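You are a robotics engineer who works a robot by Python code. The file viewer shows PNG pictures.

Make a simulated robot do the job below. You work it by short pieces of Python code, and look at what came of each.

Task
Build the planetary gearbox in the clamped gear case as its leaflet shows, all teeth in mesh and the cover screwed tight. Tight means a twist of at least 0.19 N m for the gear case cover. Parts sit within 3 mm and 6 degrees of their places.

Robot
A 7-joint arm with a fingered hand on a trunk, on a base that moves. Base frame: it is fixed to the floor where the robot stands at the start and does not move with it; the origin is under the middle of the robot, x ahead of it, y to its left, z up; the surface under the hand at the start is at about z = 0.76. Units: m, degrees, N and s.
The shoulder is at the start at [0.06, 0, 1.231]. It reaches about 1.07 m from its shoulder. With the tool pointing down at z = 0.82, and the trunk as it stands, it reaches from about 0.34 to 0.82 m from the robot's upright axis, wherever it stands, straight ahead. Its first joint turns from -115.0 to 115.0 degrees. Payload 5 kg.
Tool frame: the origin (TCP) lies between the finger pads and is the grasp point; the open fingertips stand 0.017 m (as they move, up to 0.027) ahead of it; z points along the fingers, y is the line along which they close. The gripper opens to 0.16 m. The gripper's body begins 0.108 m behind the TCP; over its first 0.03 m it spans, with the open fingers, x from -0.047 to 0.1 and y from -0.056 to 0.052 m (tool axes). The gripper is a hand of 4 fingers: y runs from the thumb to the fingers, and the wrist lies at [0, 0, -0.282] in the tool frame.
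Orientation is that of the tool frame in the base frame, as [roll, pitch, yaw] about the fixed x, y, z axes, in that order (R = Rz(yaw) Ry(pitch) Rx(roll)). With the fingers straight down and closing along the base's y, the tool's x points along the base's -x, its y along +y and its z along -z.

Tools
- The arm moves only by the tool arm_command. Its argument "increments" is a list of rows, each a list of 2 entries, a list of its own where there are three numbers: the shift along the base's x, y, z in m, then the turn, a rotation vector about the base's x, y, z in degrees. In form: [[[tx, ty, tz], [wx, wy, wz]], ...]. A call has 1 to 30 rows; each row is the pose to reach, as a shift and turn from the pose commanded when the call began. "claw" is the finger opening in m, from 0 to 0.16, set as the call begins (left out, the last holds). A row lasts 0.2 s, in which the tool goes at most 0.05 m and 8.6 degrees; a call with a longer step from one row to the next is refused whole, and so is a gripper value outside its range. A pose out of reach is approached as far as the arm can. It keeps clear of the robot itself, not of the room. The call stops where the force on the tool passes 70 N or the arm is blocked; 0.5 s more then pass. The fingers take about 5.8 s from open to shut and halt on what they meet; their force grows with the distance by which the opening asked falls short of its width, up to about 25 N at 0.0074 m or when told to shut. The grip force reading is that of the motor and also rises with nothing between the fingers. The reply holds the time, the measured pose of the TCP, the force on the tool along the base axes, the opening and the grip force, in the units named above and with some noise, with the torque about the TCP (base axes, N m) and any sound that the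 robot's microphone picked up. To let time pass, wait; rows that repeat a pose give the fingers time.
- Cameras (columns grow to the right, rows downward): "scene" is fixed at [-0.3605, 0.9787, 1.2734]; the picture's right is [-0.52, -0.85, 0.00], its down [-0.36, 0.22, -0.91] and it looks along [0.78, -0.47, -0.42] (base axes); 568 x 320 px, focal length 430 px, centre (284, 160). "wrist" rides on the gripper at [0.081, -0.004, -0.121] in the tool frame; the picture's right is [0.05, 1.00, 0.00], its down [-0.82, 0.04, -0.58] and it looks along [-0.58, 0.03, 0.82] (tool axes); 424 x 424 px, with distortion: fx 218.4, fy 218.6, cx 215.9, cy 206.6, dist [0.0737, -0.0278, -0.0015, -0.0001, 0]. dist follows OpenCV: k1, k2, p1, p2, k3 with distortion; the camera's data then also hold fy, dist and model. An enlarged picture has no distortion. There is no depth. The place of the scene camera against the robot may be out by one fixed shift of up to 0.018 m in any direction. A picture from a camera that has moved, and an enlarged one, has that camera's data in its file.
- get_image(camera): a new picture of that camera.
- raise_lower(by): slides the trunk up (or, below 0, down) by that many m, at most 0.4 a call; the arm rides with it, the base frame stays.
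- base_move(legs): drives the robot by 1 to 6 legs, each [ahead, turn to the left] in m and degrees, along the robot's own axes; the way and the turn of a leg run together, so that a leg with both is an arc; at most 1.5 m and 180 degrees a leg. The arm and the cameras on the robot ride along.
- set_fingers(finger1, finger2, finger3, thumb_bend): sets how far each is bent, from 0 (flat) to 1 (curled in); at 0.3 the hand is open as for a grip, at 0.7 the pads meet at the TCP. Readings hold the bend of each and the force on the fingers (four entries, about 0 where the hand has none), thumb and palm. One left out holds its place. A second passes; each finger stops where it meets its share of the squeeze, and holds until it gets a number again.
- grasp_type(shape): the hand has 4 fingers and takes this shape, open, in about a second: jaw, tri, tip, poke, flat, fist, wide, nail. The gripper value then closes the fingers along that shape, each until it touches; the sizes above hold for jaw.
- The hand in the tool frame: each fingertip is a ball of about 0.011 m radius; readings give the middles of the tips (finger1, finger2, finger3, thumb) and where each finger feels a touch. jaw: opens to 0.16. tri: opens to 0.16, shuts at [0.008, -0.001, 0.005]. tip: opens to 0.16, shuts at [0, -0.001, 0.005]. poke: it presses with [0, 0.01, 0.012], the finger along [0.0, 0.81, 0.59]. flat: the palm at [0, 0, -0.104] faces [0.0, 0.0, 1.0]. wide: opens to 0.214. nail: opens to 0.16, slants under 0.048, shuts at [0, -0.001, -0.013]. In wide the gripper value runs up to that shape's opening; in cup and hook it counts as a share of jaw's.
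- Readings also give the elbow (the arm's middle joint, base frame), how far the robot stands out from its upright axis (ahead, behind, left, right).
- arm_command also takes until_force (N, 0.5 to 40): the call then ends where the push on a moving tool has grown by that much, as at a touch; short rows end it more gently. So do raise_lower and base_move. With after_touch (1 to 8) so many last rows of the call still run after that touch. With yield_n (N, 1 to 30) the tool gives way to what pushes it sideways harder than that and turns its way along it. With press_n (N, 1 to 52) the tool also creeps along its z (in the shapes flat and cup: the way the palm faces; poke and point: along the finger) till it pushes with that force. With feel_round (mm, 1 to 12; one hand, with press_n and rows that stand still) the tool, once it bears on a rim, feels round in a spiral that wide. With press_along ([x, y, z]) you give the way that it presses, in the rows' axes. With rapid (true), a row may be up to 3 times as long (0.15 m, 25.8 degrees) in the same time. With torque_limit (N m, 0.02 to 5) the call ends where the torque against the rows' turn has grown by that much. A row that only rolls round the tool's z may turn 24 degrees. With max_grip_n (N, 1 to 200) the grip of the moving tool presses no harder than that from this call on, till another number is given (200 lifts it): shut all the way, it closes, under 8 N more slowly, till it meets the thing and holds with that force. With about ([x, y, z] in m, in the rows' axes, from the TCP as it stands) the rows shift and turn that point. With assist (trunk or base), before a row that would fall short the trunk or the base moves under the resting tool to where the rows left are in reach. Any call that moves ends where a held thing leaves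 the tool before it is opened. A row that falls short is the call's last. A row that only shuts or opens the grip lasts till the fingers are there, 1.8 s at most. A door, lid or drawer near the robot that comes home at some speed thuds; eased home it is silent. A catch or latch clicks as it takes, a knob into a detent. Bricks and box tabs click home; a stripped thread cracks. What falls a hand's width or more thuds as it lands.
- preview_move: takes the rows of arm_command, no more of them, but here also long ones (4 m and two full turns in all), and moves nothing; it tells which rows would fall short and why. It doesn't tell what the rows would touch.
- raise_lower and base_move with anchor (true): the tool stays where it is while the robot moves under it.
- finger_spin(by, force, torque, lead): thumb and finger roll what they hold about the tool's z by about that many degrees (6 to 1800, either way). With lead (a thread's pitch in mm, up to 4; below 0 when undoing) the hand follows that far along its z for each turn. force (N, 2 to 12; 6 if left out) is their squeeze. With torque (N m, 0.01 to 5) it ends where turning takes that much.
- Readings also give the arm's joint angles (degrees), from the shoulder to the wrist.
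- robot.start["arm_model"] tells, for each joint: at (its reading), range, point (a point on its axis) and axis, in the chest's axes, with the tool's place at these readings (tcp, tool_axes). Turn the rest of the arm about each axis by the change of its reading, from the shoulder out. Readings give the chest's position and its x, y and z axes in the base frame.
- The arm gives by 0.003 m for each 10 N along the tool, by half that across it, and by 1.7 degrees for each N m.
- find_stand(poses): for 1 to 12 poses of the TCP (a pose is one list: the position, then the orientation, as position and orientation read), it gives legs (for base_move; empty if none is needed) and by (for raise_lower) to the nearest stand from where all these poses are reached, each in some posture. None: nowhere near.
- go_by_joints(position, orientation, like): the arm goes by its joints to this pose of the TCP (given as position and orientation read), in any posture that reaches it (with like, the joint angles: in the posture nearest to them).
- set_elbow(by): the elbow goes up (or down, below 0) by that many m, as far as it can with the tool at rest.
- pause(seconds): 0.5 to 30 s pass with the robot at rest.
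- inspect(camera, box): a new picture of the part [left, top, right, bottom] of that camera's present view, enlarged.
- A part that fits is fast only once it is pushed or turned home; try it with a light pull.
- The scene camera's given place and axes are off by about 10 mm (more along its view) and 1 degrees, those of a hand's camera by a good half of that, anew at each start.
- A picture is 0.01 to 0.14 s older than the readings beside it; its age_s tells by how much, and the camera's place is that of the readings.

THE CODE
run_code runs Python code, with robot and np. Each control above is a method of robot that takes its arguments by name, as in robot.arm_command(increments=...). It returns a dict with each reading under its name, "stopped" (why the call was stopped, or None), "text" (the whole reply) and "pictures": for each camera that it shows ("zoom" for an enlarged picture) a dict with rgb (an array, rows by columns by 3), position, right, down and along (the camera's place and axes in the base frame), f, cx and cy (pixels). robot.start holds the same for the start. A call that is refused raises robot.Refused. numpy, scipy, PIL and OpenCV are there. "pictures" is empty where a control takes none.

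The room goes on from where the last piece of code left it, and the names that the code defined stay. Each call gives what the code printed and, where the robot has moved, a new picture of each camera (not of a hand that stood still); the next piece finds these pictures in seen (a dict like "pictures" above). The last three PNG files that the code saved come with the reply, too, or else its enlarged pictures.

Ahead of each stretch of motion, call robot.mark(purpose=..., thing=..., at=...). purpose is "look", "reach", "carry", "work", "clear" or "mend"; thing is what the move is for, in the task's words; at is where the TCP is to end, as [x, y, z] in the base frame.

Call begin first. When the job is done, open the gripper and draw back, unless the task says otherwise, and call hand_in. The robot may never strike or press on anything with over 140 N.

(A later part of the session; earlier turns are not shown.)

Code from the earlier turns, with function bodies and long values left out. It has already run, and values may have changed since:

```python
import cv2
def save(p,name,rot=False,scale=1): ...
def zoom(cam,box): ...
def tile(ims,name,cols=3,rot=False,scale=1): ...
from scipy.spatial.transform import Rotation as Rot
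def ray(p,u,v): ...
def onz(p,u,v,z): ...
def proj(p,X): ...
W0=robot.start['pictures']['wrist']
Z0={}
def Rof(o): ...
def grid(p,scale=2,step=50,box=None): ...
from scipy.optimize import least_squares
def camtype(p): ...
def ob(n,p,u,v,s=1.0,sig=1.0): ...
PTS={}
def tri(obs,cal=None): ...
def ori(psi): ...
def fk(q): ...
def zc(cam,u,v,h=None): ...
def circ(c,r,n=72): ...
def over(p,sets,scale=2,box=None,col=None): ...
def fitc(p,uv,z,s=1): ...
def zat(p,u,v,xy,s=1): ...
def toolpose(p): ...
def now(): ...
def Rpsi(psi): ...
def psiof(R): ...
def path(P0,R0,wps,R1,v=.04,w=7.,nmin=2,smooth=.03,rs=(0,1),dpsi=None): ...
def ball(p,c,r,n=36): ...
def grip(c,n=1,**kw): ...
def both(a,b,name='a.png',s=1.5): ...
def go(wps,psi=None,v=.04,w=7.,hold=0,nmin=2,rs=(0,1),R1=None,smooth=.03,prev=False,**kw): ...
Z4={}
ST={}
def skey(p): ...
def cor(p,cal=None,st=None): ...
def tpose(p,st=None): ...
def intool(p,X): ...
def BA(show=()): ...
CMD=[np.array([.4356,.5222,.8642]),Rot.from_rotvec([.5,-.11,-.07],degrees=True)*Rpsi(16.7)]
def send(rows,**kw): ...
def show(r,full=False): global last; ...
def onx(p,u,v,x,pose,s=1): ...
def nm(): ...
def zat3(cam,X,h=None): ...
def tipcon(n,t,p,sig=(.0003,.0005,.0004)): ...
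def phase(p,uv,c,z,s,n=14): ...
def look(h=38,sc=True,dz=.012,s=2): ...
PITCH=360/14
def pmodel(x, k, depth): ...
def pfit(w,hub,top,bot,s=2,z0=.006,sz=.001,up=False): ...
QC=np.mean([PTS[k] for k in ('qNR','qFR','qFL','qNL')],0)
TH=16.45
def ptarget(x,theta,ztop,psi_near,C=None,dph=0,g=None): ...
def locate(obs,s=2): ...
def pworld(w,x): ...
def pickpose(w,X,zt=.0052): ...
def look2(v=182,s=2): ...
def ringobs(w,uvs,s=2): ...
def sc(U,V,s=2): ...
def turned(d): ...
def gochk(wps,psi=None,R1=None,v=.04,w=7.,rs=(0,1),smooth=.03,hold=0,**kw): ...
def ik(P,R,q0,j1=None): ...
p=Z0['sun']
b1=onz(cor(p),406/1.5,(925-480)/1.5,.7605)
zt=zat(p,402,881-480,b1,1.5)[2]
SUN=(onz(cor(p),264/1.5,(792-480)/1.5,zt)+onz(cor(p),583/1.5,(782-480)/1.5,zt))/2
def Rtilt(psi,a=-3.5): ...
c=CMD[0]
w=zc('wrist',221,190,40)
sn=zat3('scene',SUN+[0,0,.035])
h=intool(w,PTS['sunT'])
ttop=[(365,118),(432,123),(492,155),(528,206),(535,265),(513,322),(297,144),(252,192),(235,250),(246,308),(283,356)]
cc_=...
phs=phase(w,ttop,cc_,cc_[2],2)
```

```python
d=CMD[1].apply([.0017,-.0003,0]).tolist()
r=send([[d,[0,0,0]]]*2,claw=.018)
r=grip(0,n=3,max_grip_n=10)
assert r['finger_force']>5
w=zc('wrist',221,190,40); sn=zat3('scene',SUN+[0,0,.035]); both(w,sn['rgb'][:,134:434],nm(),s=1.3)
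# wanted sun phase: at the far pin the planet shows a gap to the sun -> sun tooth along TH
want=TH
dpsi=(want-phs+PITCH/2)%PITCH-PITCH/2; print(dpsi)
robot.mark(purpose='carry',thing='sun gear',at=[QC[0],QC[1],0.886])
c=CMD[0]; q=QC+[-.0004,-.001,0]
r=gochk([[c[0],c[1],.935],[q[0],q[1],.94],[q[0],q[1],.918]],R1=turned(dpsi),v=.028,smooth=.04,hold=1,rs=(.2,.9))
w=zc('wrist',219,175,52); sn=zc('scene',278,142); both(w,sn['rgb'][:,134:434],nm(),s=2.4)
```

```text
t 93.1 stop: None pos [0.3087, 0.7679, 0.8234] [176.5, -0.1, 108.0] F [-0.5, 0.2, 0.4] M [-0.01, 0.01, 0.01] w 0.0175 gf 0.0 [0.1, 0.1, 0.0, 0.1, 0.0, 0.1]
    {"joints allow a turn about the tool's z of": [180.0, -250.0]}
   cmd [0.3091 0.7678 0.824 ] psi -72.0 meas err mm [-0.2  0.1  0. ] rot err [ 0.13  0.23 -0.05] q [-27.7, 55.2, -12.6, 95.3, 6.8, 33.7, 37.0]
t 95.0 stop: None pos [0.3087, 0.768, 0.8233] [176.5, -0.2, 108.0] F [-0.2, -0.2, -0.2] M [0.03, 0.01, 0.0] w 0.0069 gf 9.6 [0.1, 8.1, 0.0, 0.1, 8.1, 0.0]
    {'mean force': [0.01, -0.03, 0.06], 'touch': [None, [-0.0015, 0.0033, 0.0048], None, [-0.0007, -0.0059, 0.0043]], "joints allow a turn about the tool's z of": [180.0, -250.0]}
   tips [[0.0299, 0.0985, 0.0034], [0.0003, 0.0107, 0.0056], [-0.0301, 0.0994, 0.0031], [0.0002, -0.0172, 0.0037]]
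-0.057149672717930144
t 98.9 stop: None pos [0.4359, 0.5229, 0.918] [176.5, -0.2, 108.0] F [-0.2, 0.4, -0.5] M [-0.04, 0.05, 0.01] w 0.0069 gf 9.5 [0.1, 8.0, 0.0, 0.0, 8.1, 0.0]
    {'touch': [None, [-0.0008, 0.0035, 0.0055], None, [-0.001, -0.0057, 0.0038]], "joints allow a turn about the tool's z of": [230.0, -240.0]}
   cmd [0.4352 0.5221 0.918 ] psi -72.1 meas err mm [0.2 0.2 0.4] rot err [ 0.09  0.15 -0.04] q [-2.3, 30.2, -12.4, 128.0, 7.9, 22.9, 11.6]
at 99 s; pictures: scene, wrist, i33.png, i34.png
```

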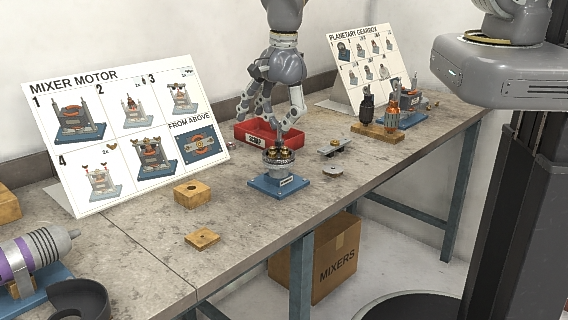

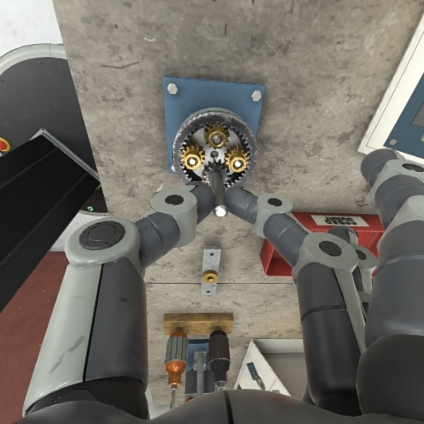

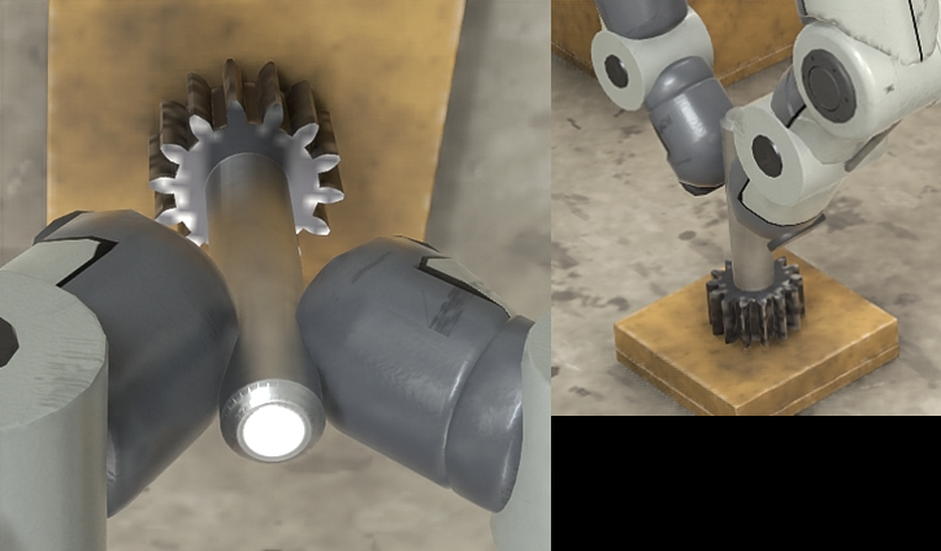

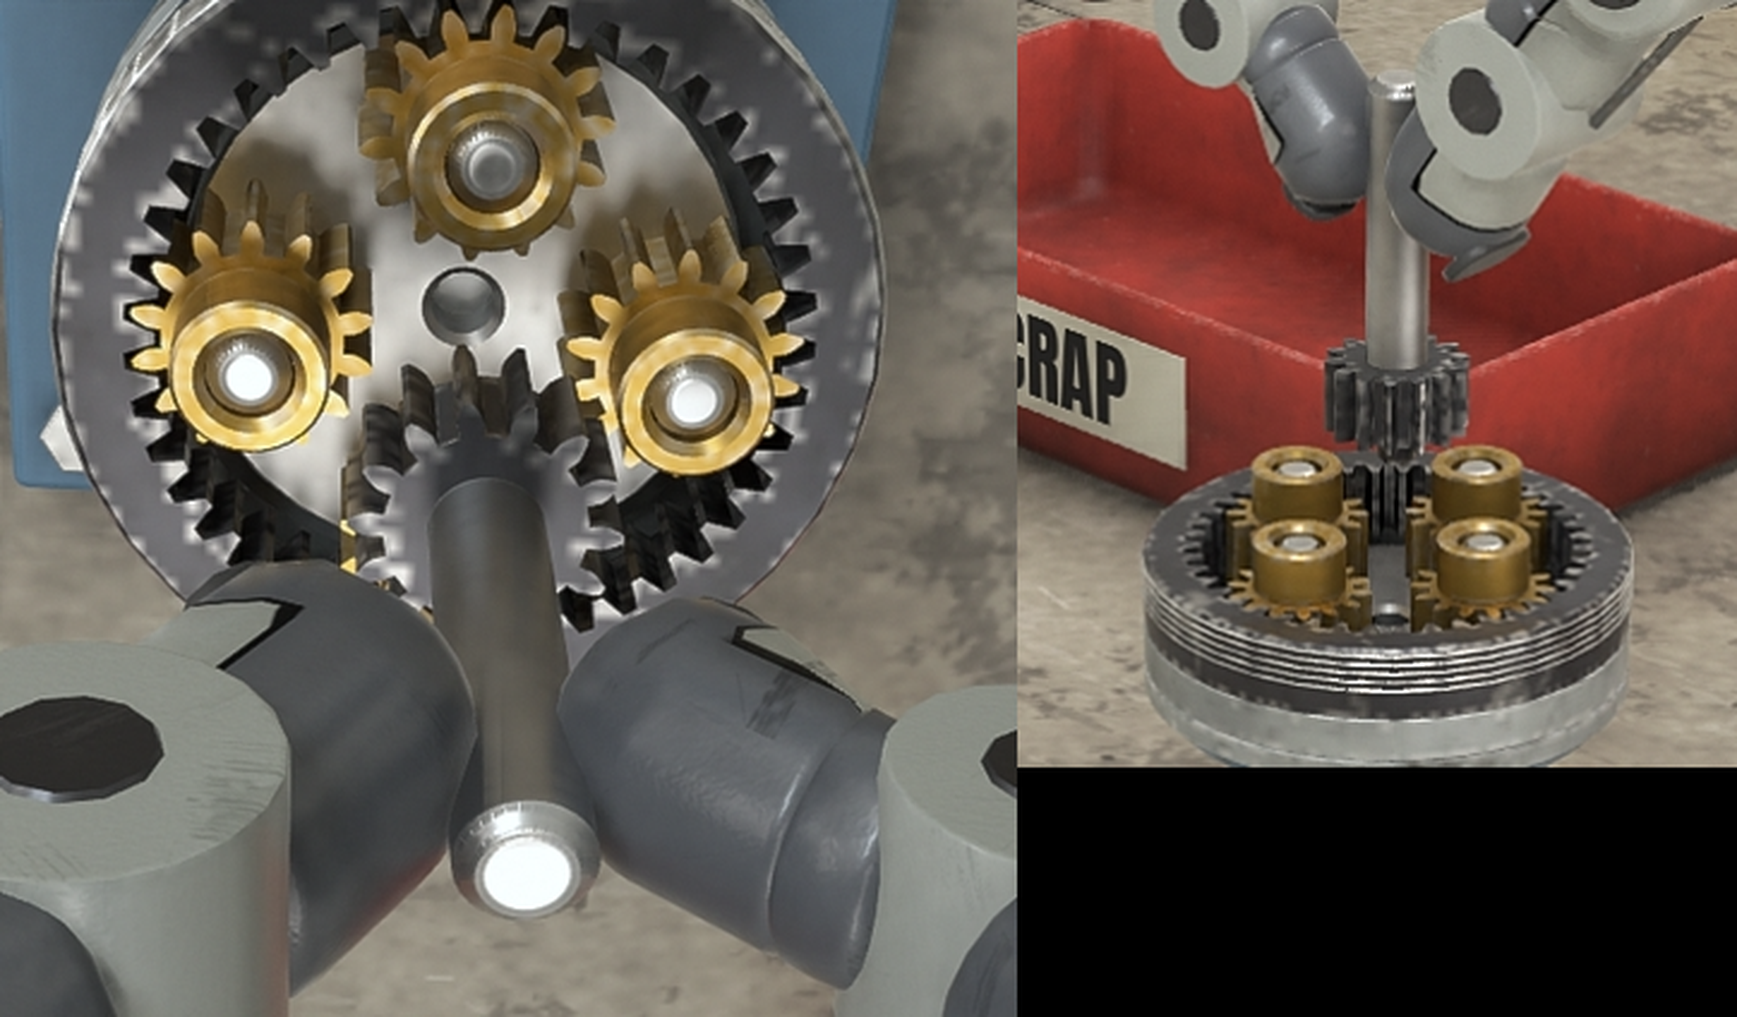

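```python
s=2.4
locate([(w,'qNL',(491,169)),(w,'qNR',(247,379)),(w,'qFL',(694,400)),(w,'qC',(464,307))],s)
for n,th,L in (('qNL',TH+90,[(505,3),(450,10),(401,43),(369,92),(362,149),(380,200),(559,22),(598,68),(613,126),(604,184)]),('qNR',TH+180,[(251,222),(196,232),(153,264),(131,312),(135,366),(308,235),(351,272),(372,322),(370,374),(346,416)]),('qFL',TH,[(690,251),(635,261),(591,295),(568,344),(577,396),(743,263),(783,294),(804,341),(798,392)])):
    c_,rr,e=fitc(w,L,.8459,s); ph=phase(w,L,c_,.8459,s); print(n,(c_-PTS[n])*1e3,'sun phase wanted',(2*th-ph+PITCH/2)%PITCH)
T=tri([(w,528/s,877/s),(sn,*sc(1393,76,s))]); print('top',T,intool(w,T)*1e3)
L=[(461,346),(522,349),(405,366),(366,407)]
Bc=np.array([onz(cor(w),u/s,v/s,T[2]-.061) for u,v in L])
so=least_squares(lambda x:np.ravel(Bc[:,:2]-x[:2]-.0117*np.c_[np.cos(np.radians(x[2]-PITCH*np.array([0,1,-1,-2]))),np.sin(np.radians(x[2]-PITCH*np.array([0,1,-1,-2])))])*1e3,[.435,.523,118],x_scale=[.001,.001,1]);print(so.x,so.x[2]%PITCH,so.fun,QC)
```

```text
station [ 0.4  1.5 -0.   1.6 -0.5 -0.7] res [ 1.7 -0.7 -0.5 -1.   0.2  1.1 -1.3  0.3] tool-CMD mm [0.22 1.23 0.66]
  r [11.7 11.6 11.4 11.5 11.6 11.6 11.7 11.4 11.3 11.7] coh 0.96 phase 0.10
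qNL [-0.0642  0.2441 -8.1778] sun phase wanted 19.938857633948118
  r [11.6 11.7 11.7 11.7 11.6 11.8 11.7 11.6 11.7 11.8] coh 0.96 phase 4.85
qNR [ 0.2418  0.2877 -8.1031] sun phase wanted 15.19443647737733
  r [11.3 11.7 11.9 11.7 11.  11.2 11.3 11.6 11.8] coh 0.87 phase 8.53
qFL [ 0.1209  0.3017 -8.2778] sun phase wanted 11.51390536256411
top [0.4351 0.5223 0.9285] [-0.8407 -0.013  -9.8627]
[  0.4355   0.5217 118.7976] 15.940407500244547 [-0.04   -0.1043 -0.0247 -0.0112 -0.0282  0.0156  0.0928  0.0999] [0.4356 0.5231 0.8537]
at 99 s; pictures: none, as the robot has not moved
```

```python
c=CMD[0]+[.0001,.0011,0]
r=go([c+[0,0,-.004],[c[0],c[1],.8838]],v=.003,smooth=.002,until_force=2)
w=zc('wrist',219,180,56); sn=zc('scene',278,148); both(w,sn['rgb'][:,134:434],nm(),s=2)
```

```text
t 102.5 stop: stopped in row 14: the force on the tool changed by as much as was asked; the commanded pose now lies on the row's line, as far along as the tool got pos [0.4366, 0.5241, 0.8856] [176.5, -0.2, 108.0] F [0.3, 0.1, 1.2] M [-0.02, 0.01, 0.02] w 0.0069 gf 9.7 [0.0, 8.5, 0.0, 0.1, 8.5, 0.1]
    {'touch': [None, [-0.0014, 0.0044, 0.005], None, [-0.0006, -0.0065, 0.0038]], "joints allow a turn about the tool's z of": [220.0, -250.0]}
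   cmd [0.4353 0.5232 0.8859] psi -72.1 meas err mm [ 0.7  0.2 -0. ] rot err [-0.04  0.18 -0.01] q [-0.2, 35.1, -9.9, 127.1, 10.6, 18.1, 11.6]
at 103 s; pictures: scene, wrist, i35.png
```

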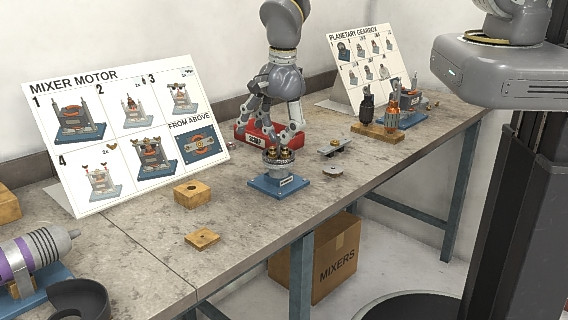

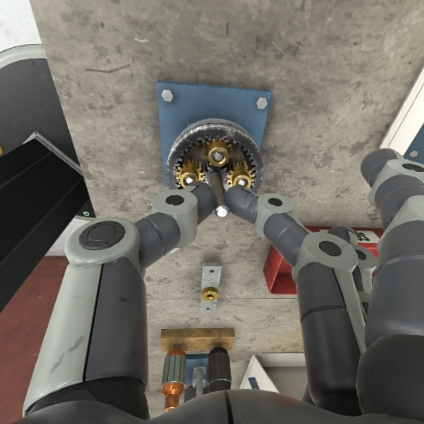

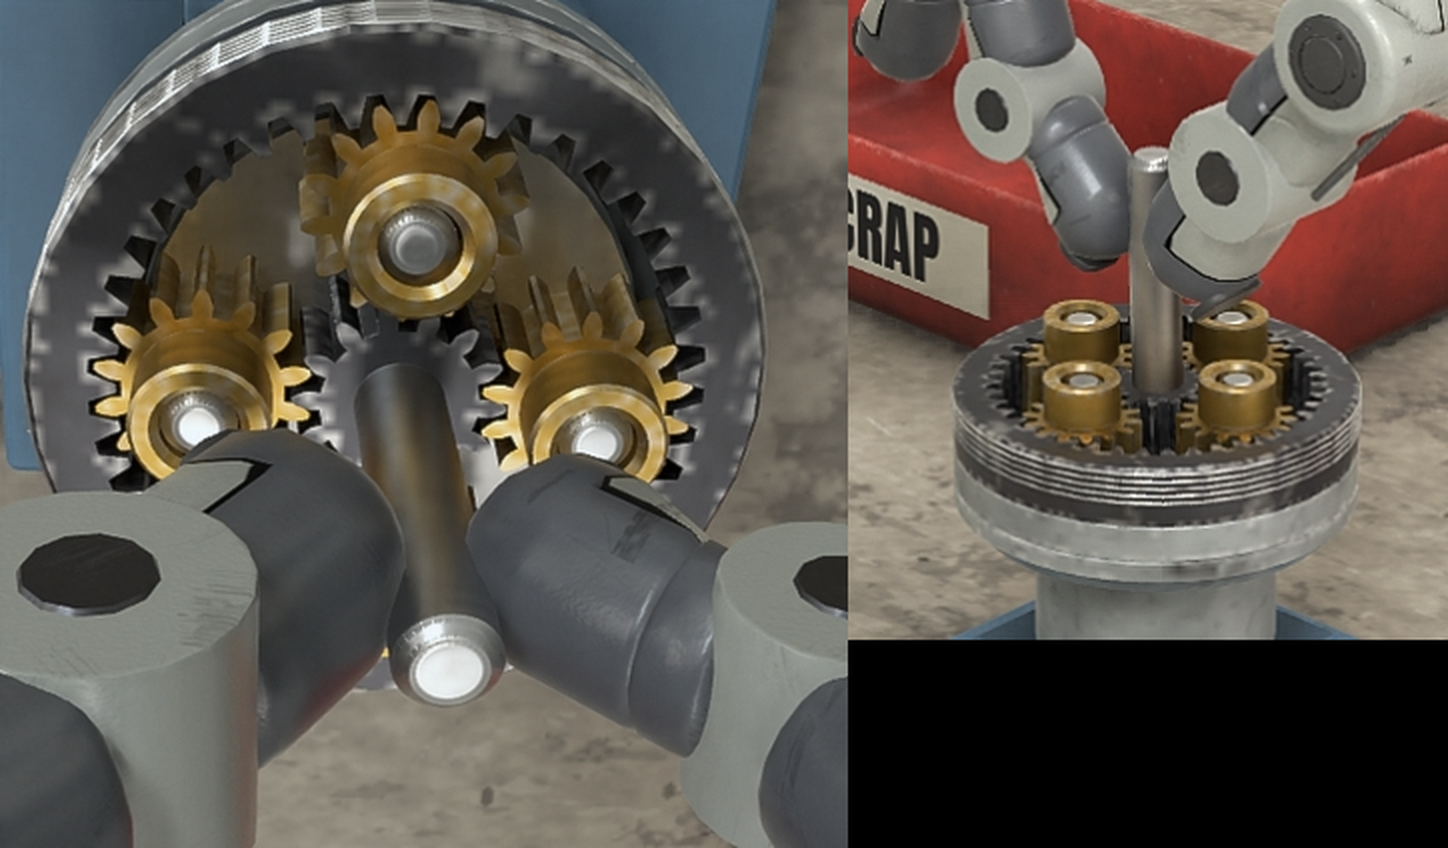

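```python
robot.mark(purpose='clear',thing='sun gear',at=CMD[0].tolist())
r=grip(.03)
w=zc('wrist',219,180,56); sn=zc('scene',278,148); both(w,sn['rgb'][:,134:434],nm(),s=2)
```

```text
t 104.0 stop: None pos [0.4366, 0.5241, 0.8854] [176.5, -0.2, 108.0] F [0.2, 0.1, -0.1] M [0.01, 0.02, -0.02] w 0.0305 gf 0.1 [0.0, 0.0, 0.0, 0.1, 0.0, 0.0]
    {'mean force': [-0.04, 0.18, 0.14], "joints allow a turn about the tool's z of": [220.0, -250.0]}
   tips [[0.0302, 0.1213, -0.0106], [-0.0001, 0.0261, 0.0079], [-0.0299, 0.1234, -0.0139], [0.0004, -0.0279, 0.0046]]
at 104 s; pictures: scene, wrist, i36.png
```

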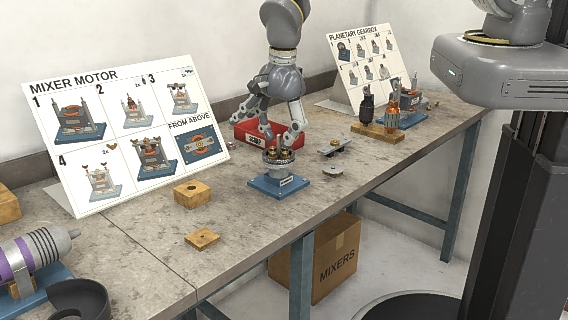

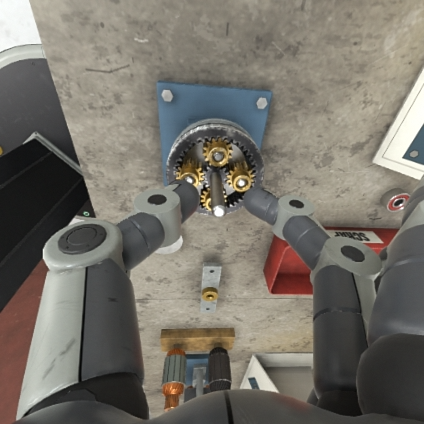

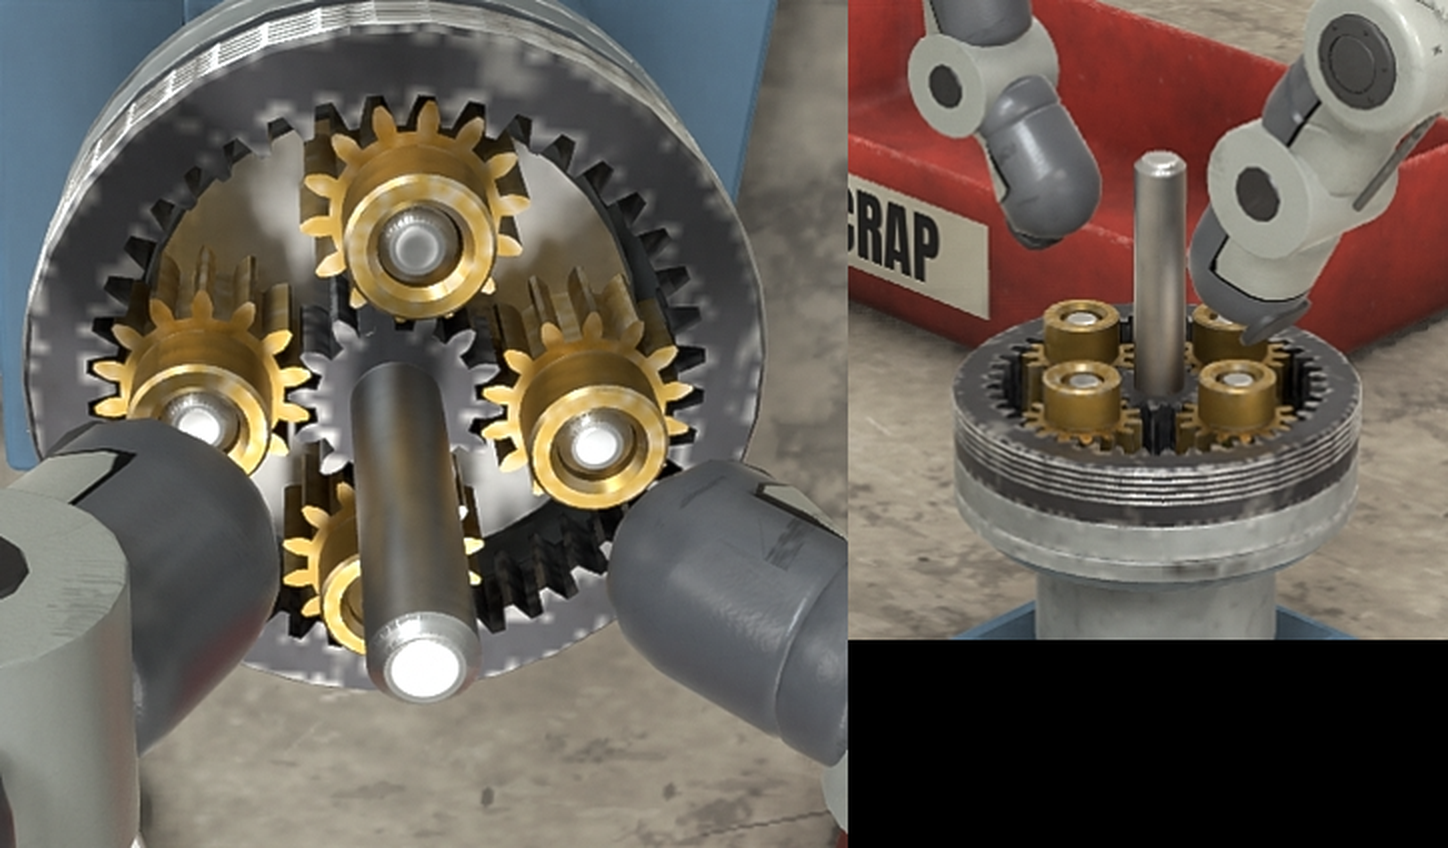

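```python
locate([(w,'qNL',(414,246)),(w,'qNR',(199,424)),(w,'qFL',(594,443))]+ringobs(w,[(426,95),(375,95),(326,104),(278,120),(476,102),(524,116),(570,140),(493,631),(530,617),(564,595),(297,636),(703,372),(88,415)]))
SHAFT=tri([(w,425/2,668/2),(sn,*sc(1160,157))]); print('shaft top',SHAFT)
Wf=dict(W0); Wf.update({k:Z4['case'][k] for k in ('position','right','down','along')})
bh=tri([(Wf,54,133),(Z0['washer2'],452/2,79/2)]); print('bar hole',bh,'end',[onz(cor(Z0['washer2']),u/2,(v-640)/2,bh[2]) for u,v in ((375,715),(470,750))])
WA=PTS['washer']; print(WA,fitc(Z4['washer'],[(77,880-636),(240,686-636),(548,1040-636),(380,1216-636),(160,1060-636),(465,815-636)],WA[2],1.5))
print('stand',[onz(cor(Z0['washer2']),u/2,(v-640)/2,.7605)-WA for u,v in ((440,1003),(591,1064),(690,1007))])
for ps in (-60,-55):
    print(ps,WA+Rpsi(ps).apply([[.043,.096,0],[.043,.135,0],[-.043,.085,0],[-.043,.135,0]]))
```

```text
station [  1.5   2.6   0.3  -1.8  -0.  -14.8] res [  4.9  -3.    3.   -0.7   5.3  -3.8   1.7  -2.6   1.8  -1.8   1.1  -2.1   1.2  -2.1   1.6  -3.    1.3  -3.2  -0.   -5.6 -17.4   0.3 -15.7   2.2
 -13.2   6.3   5.1  -5.9   2.1   9.   13.   18.6] tool-CMD mm [0.56 1.45 0.53]
shaft top [0.4348 0.5225 0.8947]
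bar hole [0.5019 0.3419 0.7891] end [array([0.5124, 0.3563, 0.7891]), array([0.4861, 0.3487, 0.7891])]
[0.4177 0.3715 0.7774] (array([0.4172, 0.3721, 0.7774]), np.float64(0.027143319049526025), np.float64(0.0007635549223714333))
stand [array([ 0.0152,  0.0213, -0.0169]), array([-0.0233,  0.0099, -0.0169]), array([-0.0128, -0.0243, -0.0169])]
-60 [[0.4793 0.4567 0.7774]
 [0.5131 0.4762 0.7774]
 [0.5128 0.3768 0.7774]
 [0.5561 0.4018 0.7774]]
-55 [[0.4716 0.4618 0.7774]
 [0.5036 0.4842 0.7774]
 [0.5119 0.385  0.7774]
 [0.5529 0.4137 0.7774]]
at 104 s; pictures: none, as the robot has not moved
```

```python
ST.pop(skey(w))
robot.mark(purpose='reach',thing='washer',at=[WA[0],WA[1],0.7815])
c=CMD[0]
r=gochk([[c[0],c[1],.935],[WA[0]-.0005,WA[1]-.0005,.92],[WA[0]-.0005,WA[1]-.0005,.797]],R1=Rtilt(-62,-1.5),v=.03,claw=.066,smooth=.03,rs=(.05,.85),hold=1)
w=zc('wrist',221,190,62); sn=zat3('scene',WA+[0,0,.01]); both(w,sn,nm(),s=1.8)
```

```text
t 107.3 stop: None pos [0.4185, 0.372, 0.7956] [178.5, 0.0, 117.9] F [0.2, -0.2, 1.4] M [0.03, 0.0, 0.03] w 0.0652 gf 0.0 [0.0, 0.0, 0.0, 0.0, 0.1, 0.1]
    {"joints allow a turn about the tool's z of": [250.0, -320.0]}
   cmd [0.4172 0.371  0.797 ] psi -62.0 meas err mm [ 1.3  0.7 -1. ] rot err [-0.09 -0.09 -0.36] q [28.1, 45.8, 1.5, 139.0, 12.4, -7.5, -7.0]
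at 107 s; pictures: scene, wrist, i37.png
```

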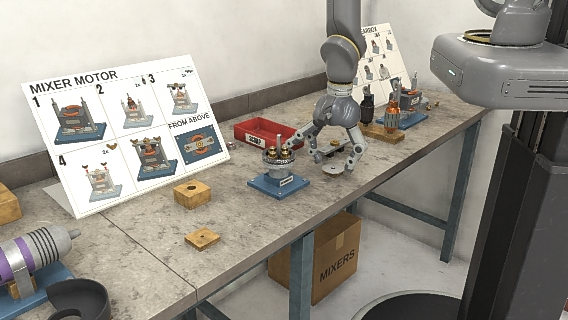

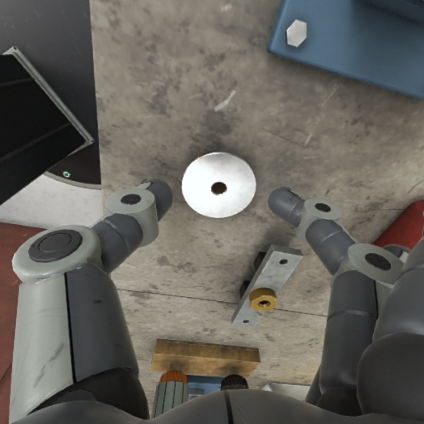

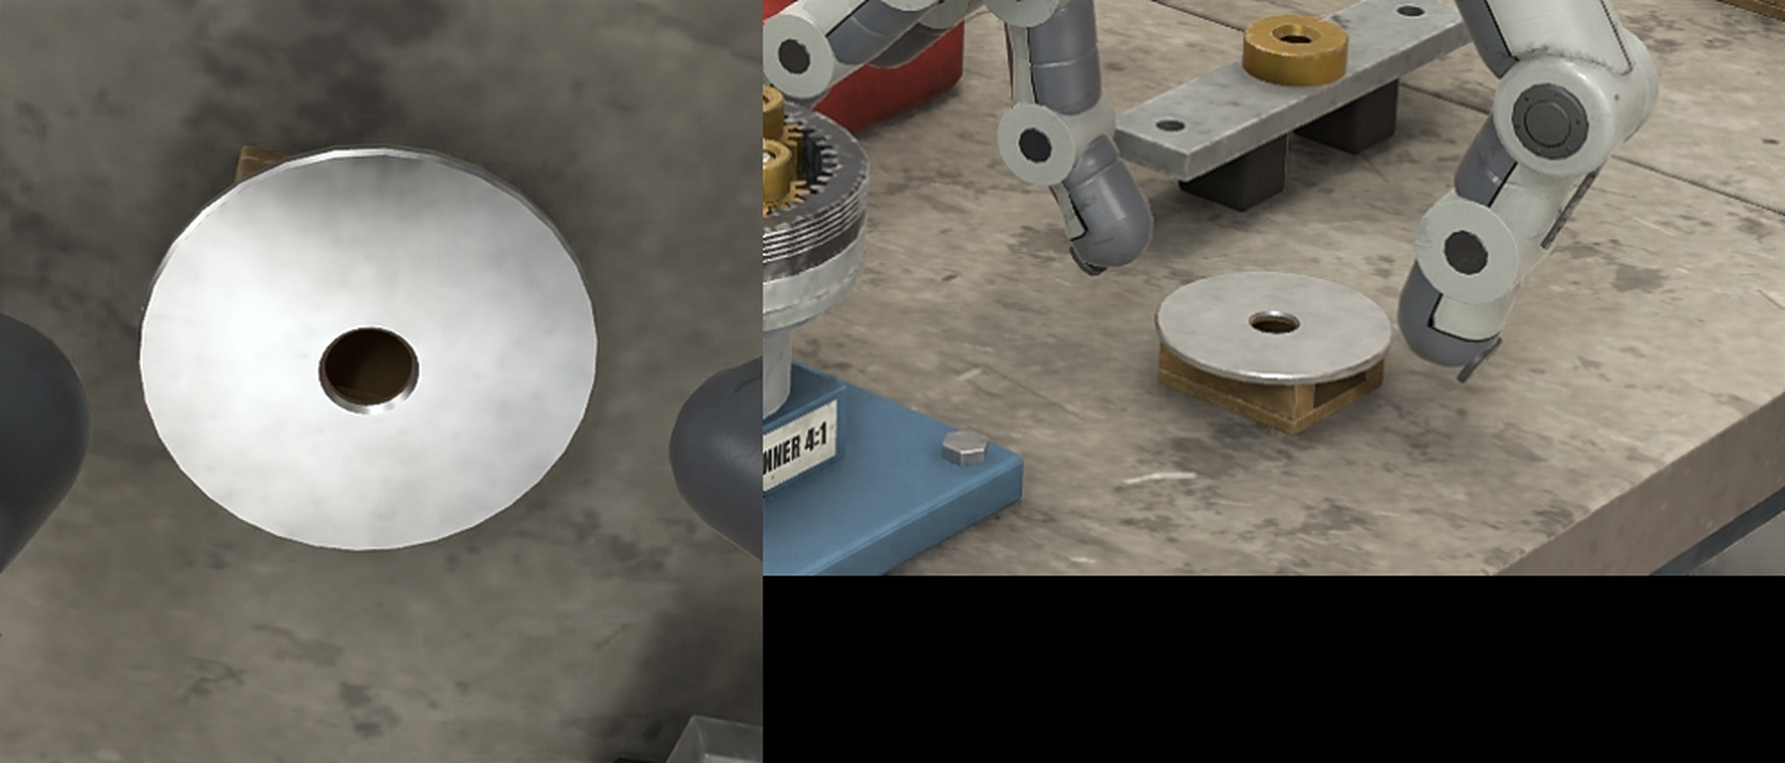

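```python
wb=zc('wrist',296,35)
im=wb['rgb'].astype(int); m=((im[:,:,0]>im[:,:,2]-12)&(im.sum(2)>430)).astype(np.uint8)
n,lab,stt,cen=cv2.connectedComponentsWithStats(cv2.morphologyEx(m,cv2.MORPH_OPEN,np.ones((5,5),np.uint8)))
pu=proj(cor(wb),PTS['cbR'])[0]; i=1+np.linalg.norm(cen[1:]-pu,axis=1).argmin(); print(cen[i]+.5,pu,stt[i])
locate([(w,'washer',(369/1.8,371/1.8)),(wb,'cbR',cen[i]+.5)],1)
c_,rr,e=fitc(w,[(140,345),(597,350),(365,550),(240,512),(500,510),(385,153)],WA[2],1.8); print(c_,rr,e)
h=intool(w,c_); print(h*1e3)
P,R=tpose(w)
Pt=CMD[0]+R@(h-[0,-.0003,.0040]); print(Pt)
r=go(Pt,v=.006,until_force=2.5,claw=.062)
w=zc('wrist',221,196,62); sn=zat3('scene',WA+[0,0,.01]); both(w,sn,nm(),s=1.8); print(r['fingertips'])
```

```text
[215.8053 199.236 ] [219.8313 187.9161] [  156   121   117   156 13677]
station [-0.2  0.6  0.2  0.5  0.2  0.3] res [ 0.1  0.3 -0.  -0.2] tool-CMD mm [ 1.01  1.03 -0.54]
[0.4176 0.3718 0.7774] 0.027440130023757937 0.0002419325366018411
[ 0.0796 -1.153  19.0597]
[0.4167 0.3709 0.7819]
t 108.5 stop: None pos [0.417, 0.3713, 0.78] [178.5, 0.0, 117.8] F [1.2, -0.8, 0.0] M [-0.01, 0.0, 0.0] w 0.0616 gf 0.1 [0.0, 0.1, 0.0, 0.0, 0.1, 0.1]
    {"joints allow a turn about the tool's z of": [250.0, -310.0]}
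   cmd [0.4167 0.3709 0.7819] psi -62.0 meas err mm [ 0.4 -0.4 -2. ] rot err [-0.04  0.05 -0.36] q [28.5, 48.6, 1.9, 138.0, 12.7, -9.5, -6.4]
[[0.0294, 0.1211, -0.012], [-0.0001, 0.041, 0.0058], [-0.0299, 0.1217, -0.0125], [-0.0001, -0.0438, 0.0041]]
at 109 s; pictures: scene, wrist, i38.png
```

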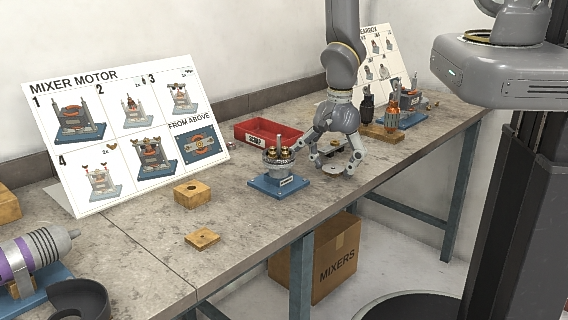

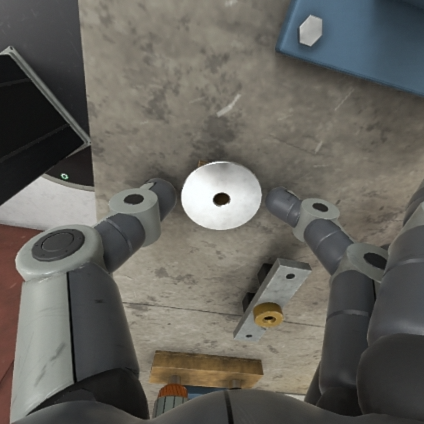

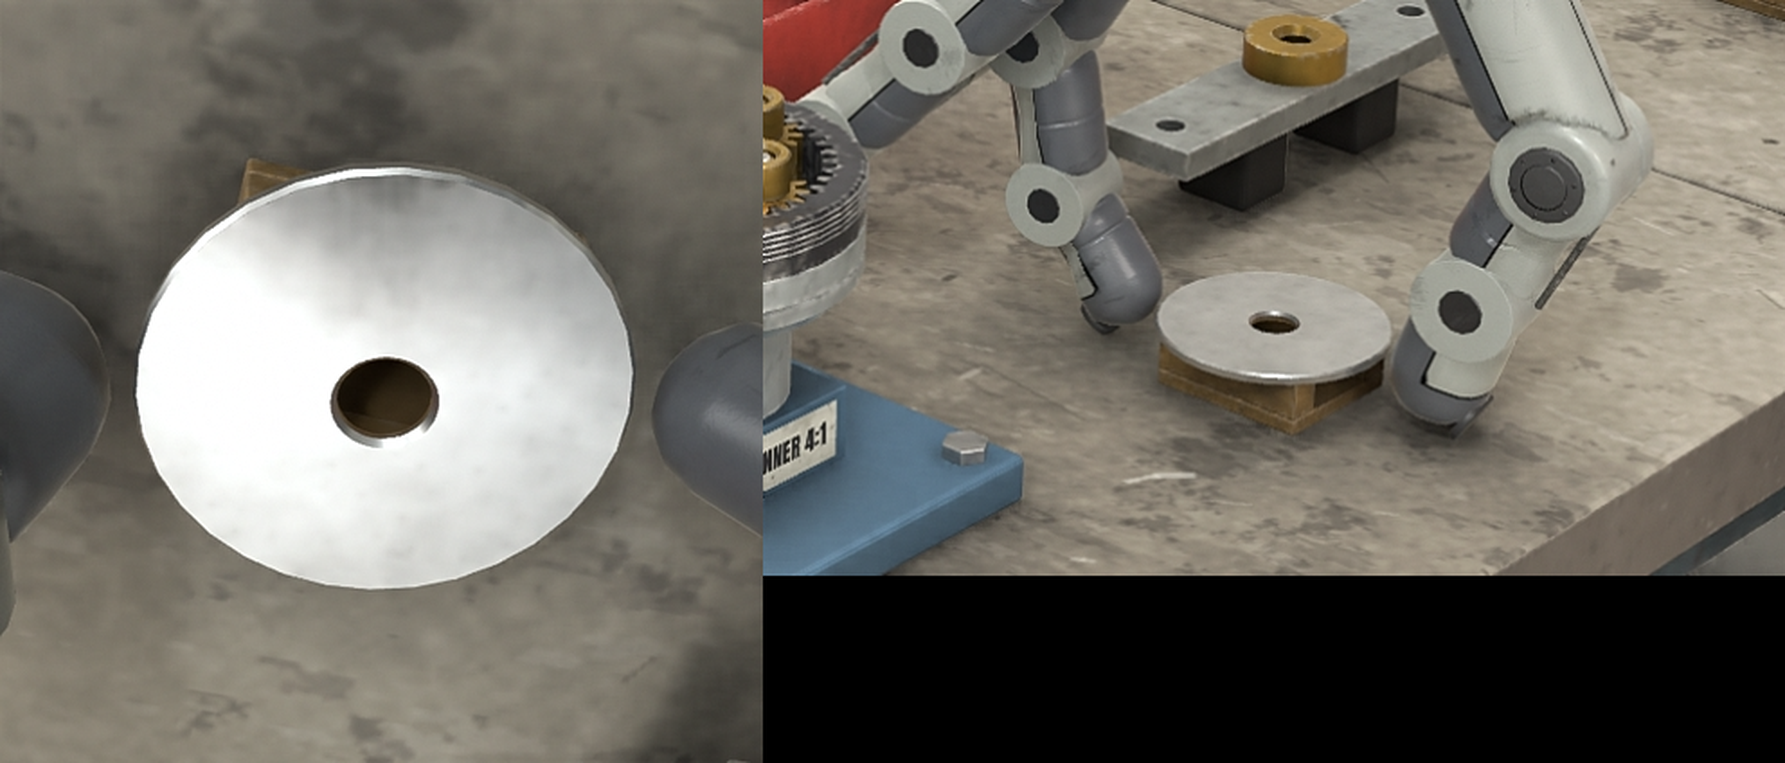

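```python
r=grip(0,n=3,max_grip_n=7)
assert r['finger_force']>3 and r['grip_width']>.048
w=zc('wrist',221,196,62); sn=zat3('scene',WA+[0,0,.01]); both(w,sn,nm(),s=1.1)
robot.mark(purpose='carry',thing='washer',at=[SHAFT[0],SHAFT[1],0.865])
c=CMD[0]; q=np.array([.4347,.5223,0])
r=gochk([[c[0],c[1],.93],[q[0],q[1],.935],[q[0],q[1],.906]],R1=turned(-10),v=.025,smooth=.035,hold=1,rs=(.2,.9))
w=zc('wrist',221,190,62); sn=zc('scene',278,142); both(w,sn,nm(),s=1.8)
```

```text
t 110.2 stop: None pos [0.4171, 0.3714, 0.7802] [178.5, 0.0, 117.8] F [-0.2, 0.1, 1.3] M [0.0, 0.01, 0.03] w 0.05 gf 7.2 [0.1, 6.4, 0.1, 0.0, 6.5, 0.1]
    {'mean force': [0.0, -0.05, -0.15], 'touch': [None, [0.0006, 0.0282, 0.0069], None, [-0.0024, -0.0283, 0.0046]], "joints allow a turn about the tool's z of": [250.0, -310.0]}
   tips [[0.0303, 0.1075, -0.0009], [-0.0006, 0.0344, 0.0066], [-0.0302, 0.1068, -0.001], [-0.0003, -0.0379, 0.0039]]
t 113.6 stop: None pos [0.4359, 0.5221, 0.9045] [178.5, 0.0, 108.0] F [0.5, -0.5, -0.8] M [0.0, -0.04, 0.0] w 0.05 gf 7.2 [0.1, 6.4, 0.0, 0.0, 6.4, 0.1]
    {'touch': [None, [0.0011, 0.0271, 0.0057], None, [-0.0019, -0.0282, 0.0054]], "joints allow a turn about the tool's z of": [230.0, -240.0]}
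   cmd [0.4347 0.5223 0.906 ] psi -72.0 meas err mm [ 1.  -0.2 -1.3] rot err [-0.01  0.13 -0.16] q [0.3, 32.7, -10.2, 126.2, 7.5, 24.0, 10.9]
at 114 s; pictures: scene, wrist, i39.png, i40.png
```

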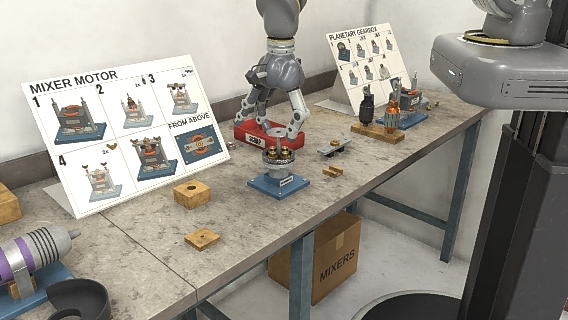

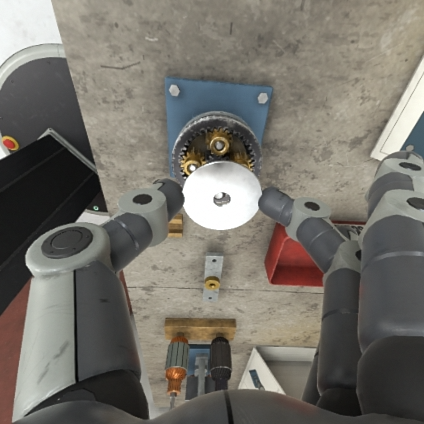

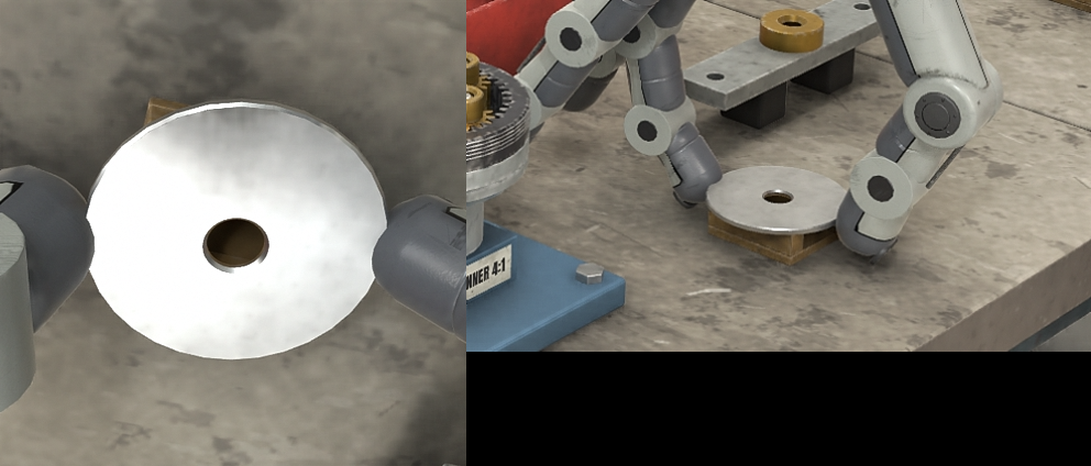

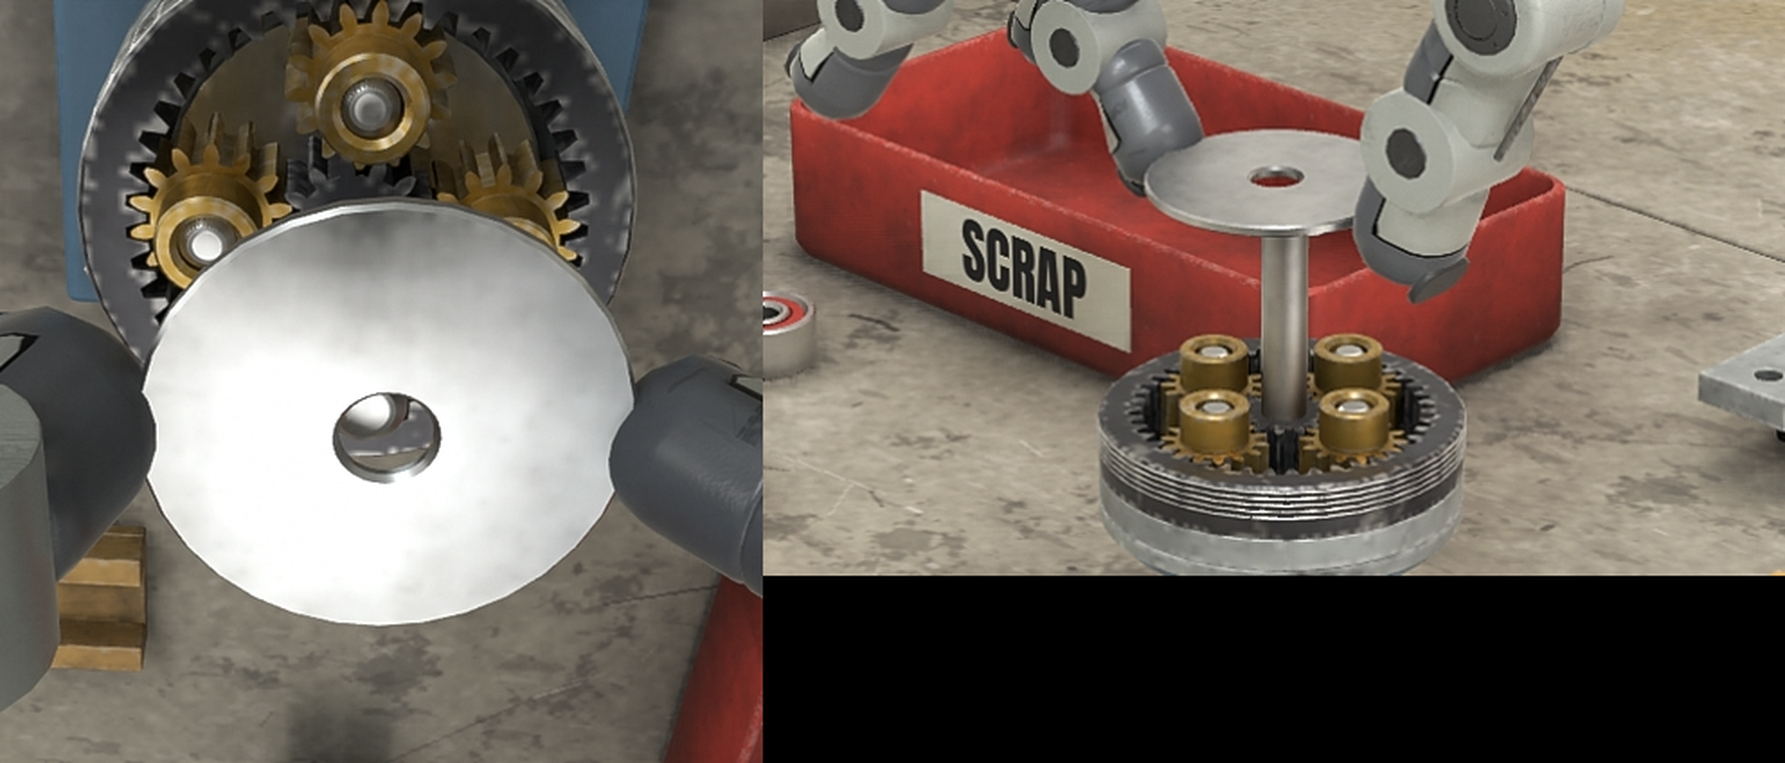

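```python
s=1.8
locate([(w,'qNL',(370,111)),(w,'qNR',(207,245)),(w,SHAFT,(368,409))],s)
H=tri([(w,386/s,438/s),(sn,1276.5/s-424,176/s)]); sh=onz(cor(w),368/s,409/s,SHAFT[2]); print(H,sh,SHAFT)
d=((sh+SHAFT)/2-H)[:2]; print(d*1e3); assert np.linalg.norm(d)<.004
c=CMD[0]+np.r_[d,0]
zend=CMD[0][2]-(H[2]-.8575); print(zend)
r=go([c+[0,0,-.0015],[c[0],c[1],max(zend,.8662)]],v=.0035,smooth=.001,until_force=2)
w=zc('wrist',221,196,62); sn=zc('scene',278,148); both(w,sn,nm(),s=1.6)
```

```text
station [ 0.4  1.2  0.4  2.4 -1.5 -0.3] res [ 2.4 -2.   0.9 -0.8 -2.5  2.2] tool-CMD mm [ 1.4   1.2  -0.82]
[0.4366 0.5239 0.9013] [0.435  0.5231 0.8947] [0.4348 0.5225 0.8947]
[-1.6659 -1.0557]
0.8622292762274562
t 117.1 stop: None pos [0.433, 0.5217, 0.8654] [178.5, -0.2, 108.0] F [0.3, 0.7, 0.1] M [0.01, 0.03, 0.02] w 0.05 gf 7.2 [0.0, 6.7, 0.1, 0.0, 6.2, 0.0]
    {'touch': [None, [0.0005, 0.0278, 0.0062], None, [-0.0016, -0.0279, 0.0052]], "joints allow a turn about the tool's z of": [220.0, -250.0]}
   cmd [0.433  0.5212 0.8662] psi -72.0 meas err mm [ 0.4  0.  -0.2] rot err [ 0.12 -0.   -0.1 ] q [2.3, 38.0, -7.7, 125.7, 10.5, 18.0, 11.1]
at 117 s; pictures: scene, wrist, i41.png
```

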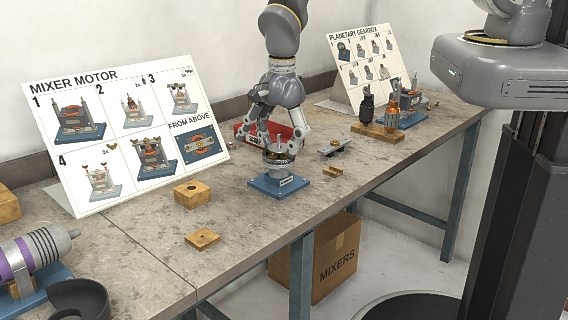

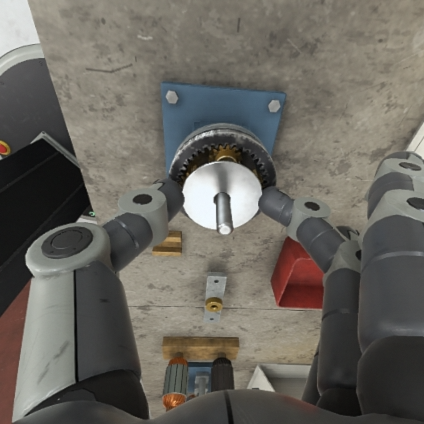

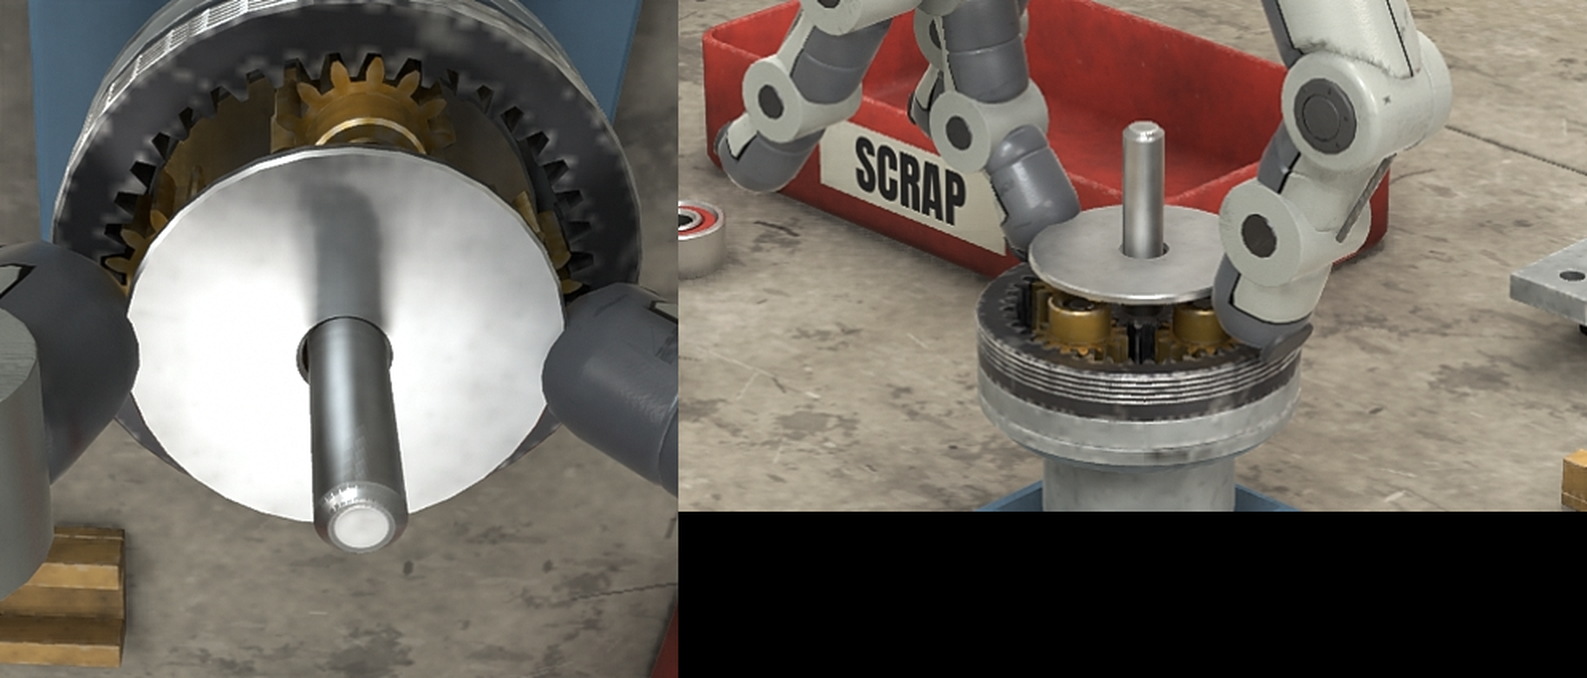

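```python
robot.mark(purpose='clear',thing='washer',at=CMD[0].tolist())
r=grip(.066)
w=zc('wrist',221,196,62); sn=zc('scene',278,148); both(w,sn,nm(),s=1.5)
Z0['cov_s']=zc('scene',420,100); save(grid(Z0['cov_s'],5,box=(200,90,400,230)),nm())
p=Z0['cover']
for z in (.783,.786,.789): print(fitc(p,[(188,400),(400,236),(665,450),(460,620),(250,540),(600,310)],z,2))
for z in (.797,.80,.803): print(fitc(p,[(298,470),(410,385),(532,482),(420,573)],z,2))
print(fitc(p,[(260,215),(330,175),(410,166),(520,190),(610,255),(665,345)],.7605,2))
```

```text
t 118.6 stop: None pos [0.4329, 0.5217, 0.8654] [178.5, -0.2, 108.0] F [-0.1, 0.1, -0.3] M [-0.01, -0.02, -0.01] w 0.0646 gf 0.1 [0.0, 0.0, 0.0, 0.1, 0.0, 0.0]
    {'mean force': [0.06, 0.03, -0.07], "joints allow a turn about the tool's z of": [220.0, -250.0]}
   tips [[0.0309, 0.1254, -0.0154], [-0.0001, 0.0424, 0.0072], [-0.0293, 0.1235, -0.0129], [0.0002, -0.0452, 0.0045]]
(array([ 0.7221, -0.2424,  0.783 ]), np.float64(0.04490856079780927), np.float64(0.0001349215402350749))
(array([ 0.7198, -0.2418,  0.786 ]), np.float64(0.04457690399644976), np.float64(0.00013392512338998038))
(array([ 0.7176, -0.2412,  0.789 ]), np.float64(0.04424524719509029), np.float64(0.00013292870654486012))
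(array([ 0.7219, -0.2425,  0.797 ]), np.float64(0.021679483555055484), np.float64(0.00010323718349934597))
(array([ 0.7197, -0.2419,  0.8   ]), np.float64(0.021513662275177352), np.float64(0.00010244754652042033))
(array([ 0.7174, -0.2413,  0.803 ]), np.float64(0.021347840995299235), np.float64(0.00010165790954149262))
(array([ 0.7223, -0.2451,  0.7605]), np.float64(0.04607269699293841), np.float64(0.00038208079951523546))
at 119 s; pictures: scene, wrist, i42.png, i43.png
```

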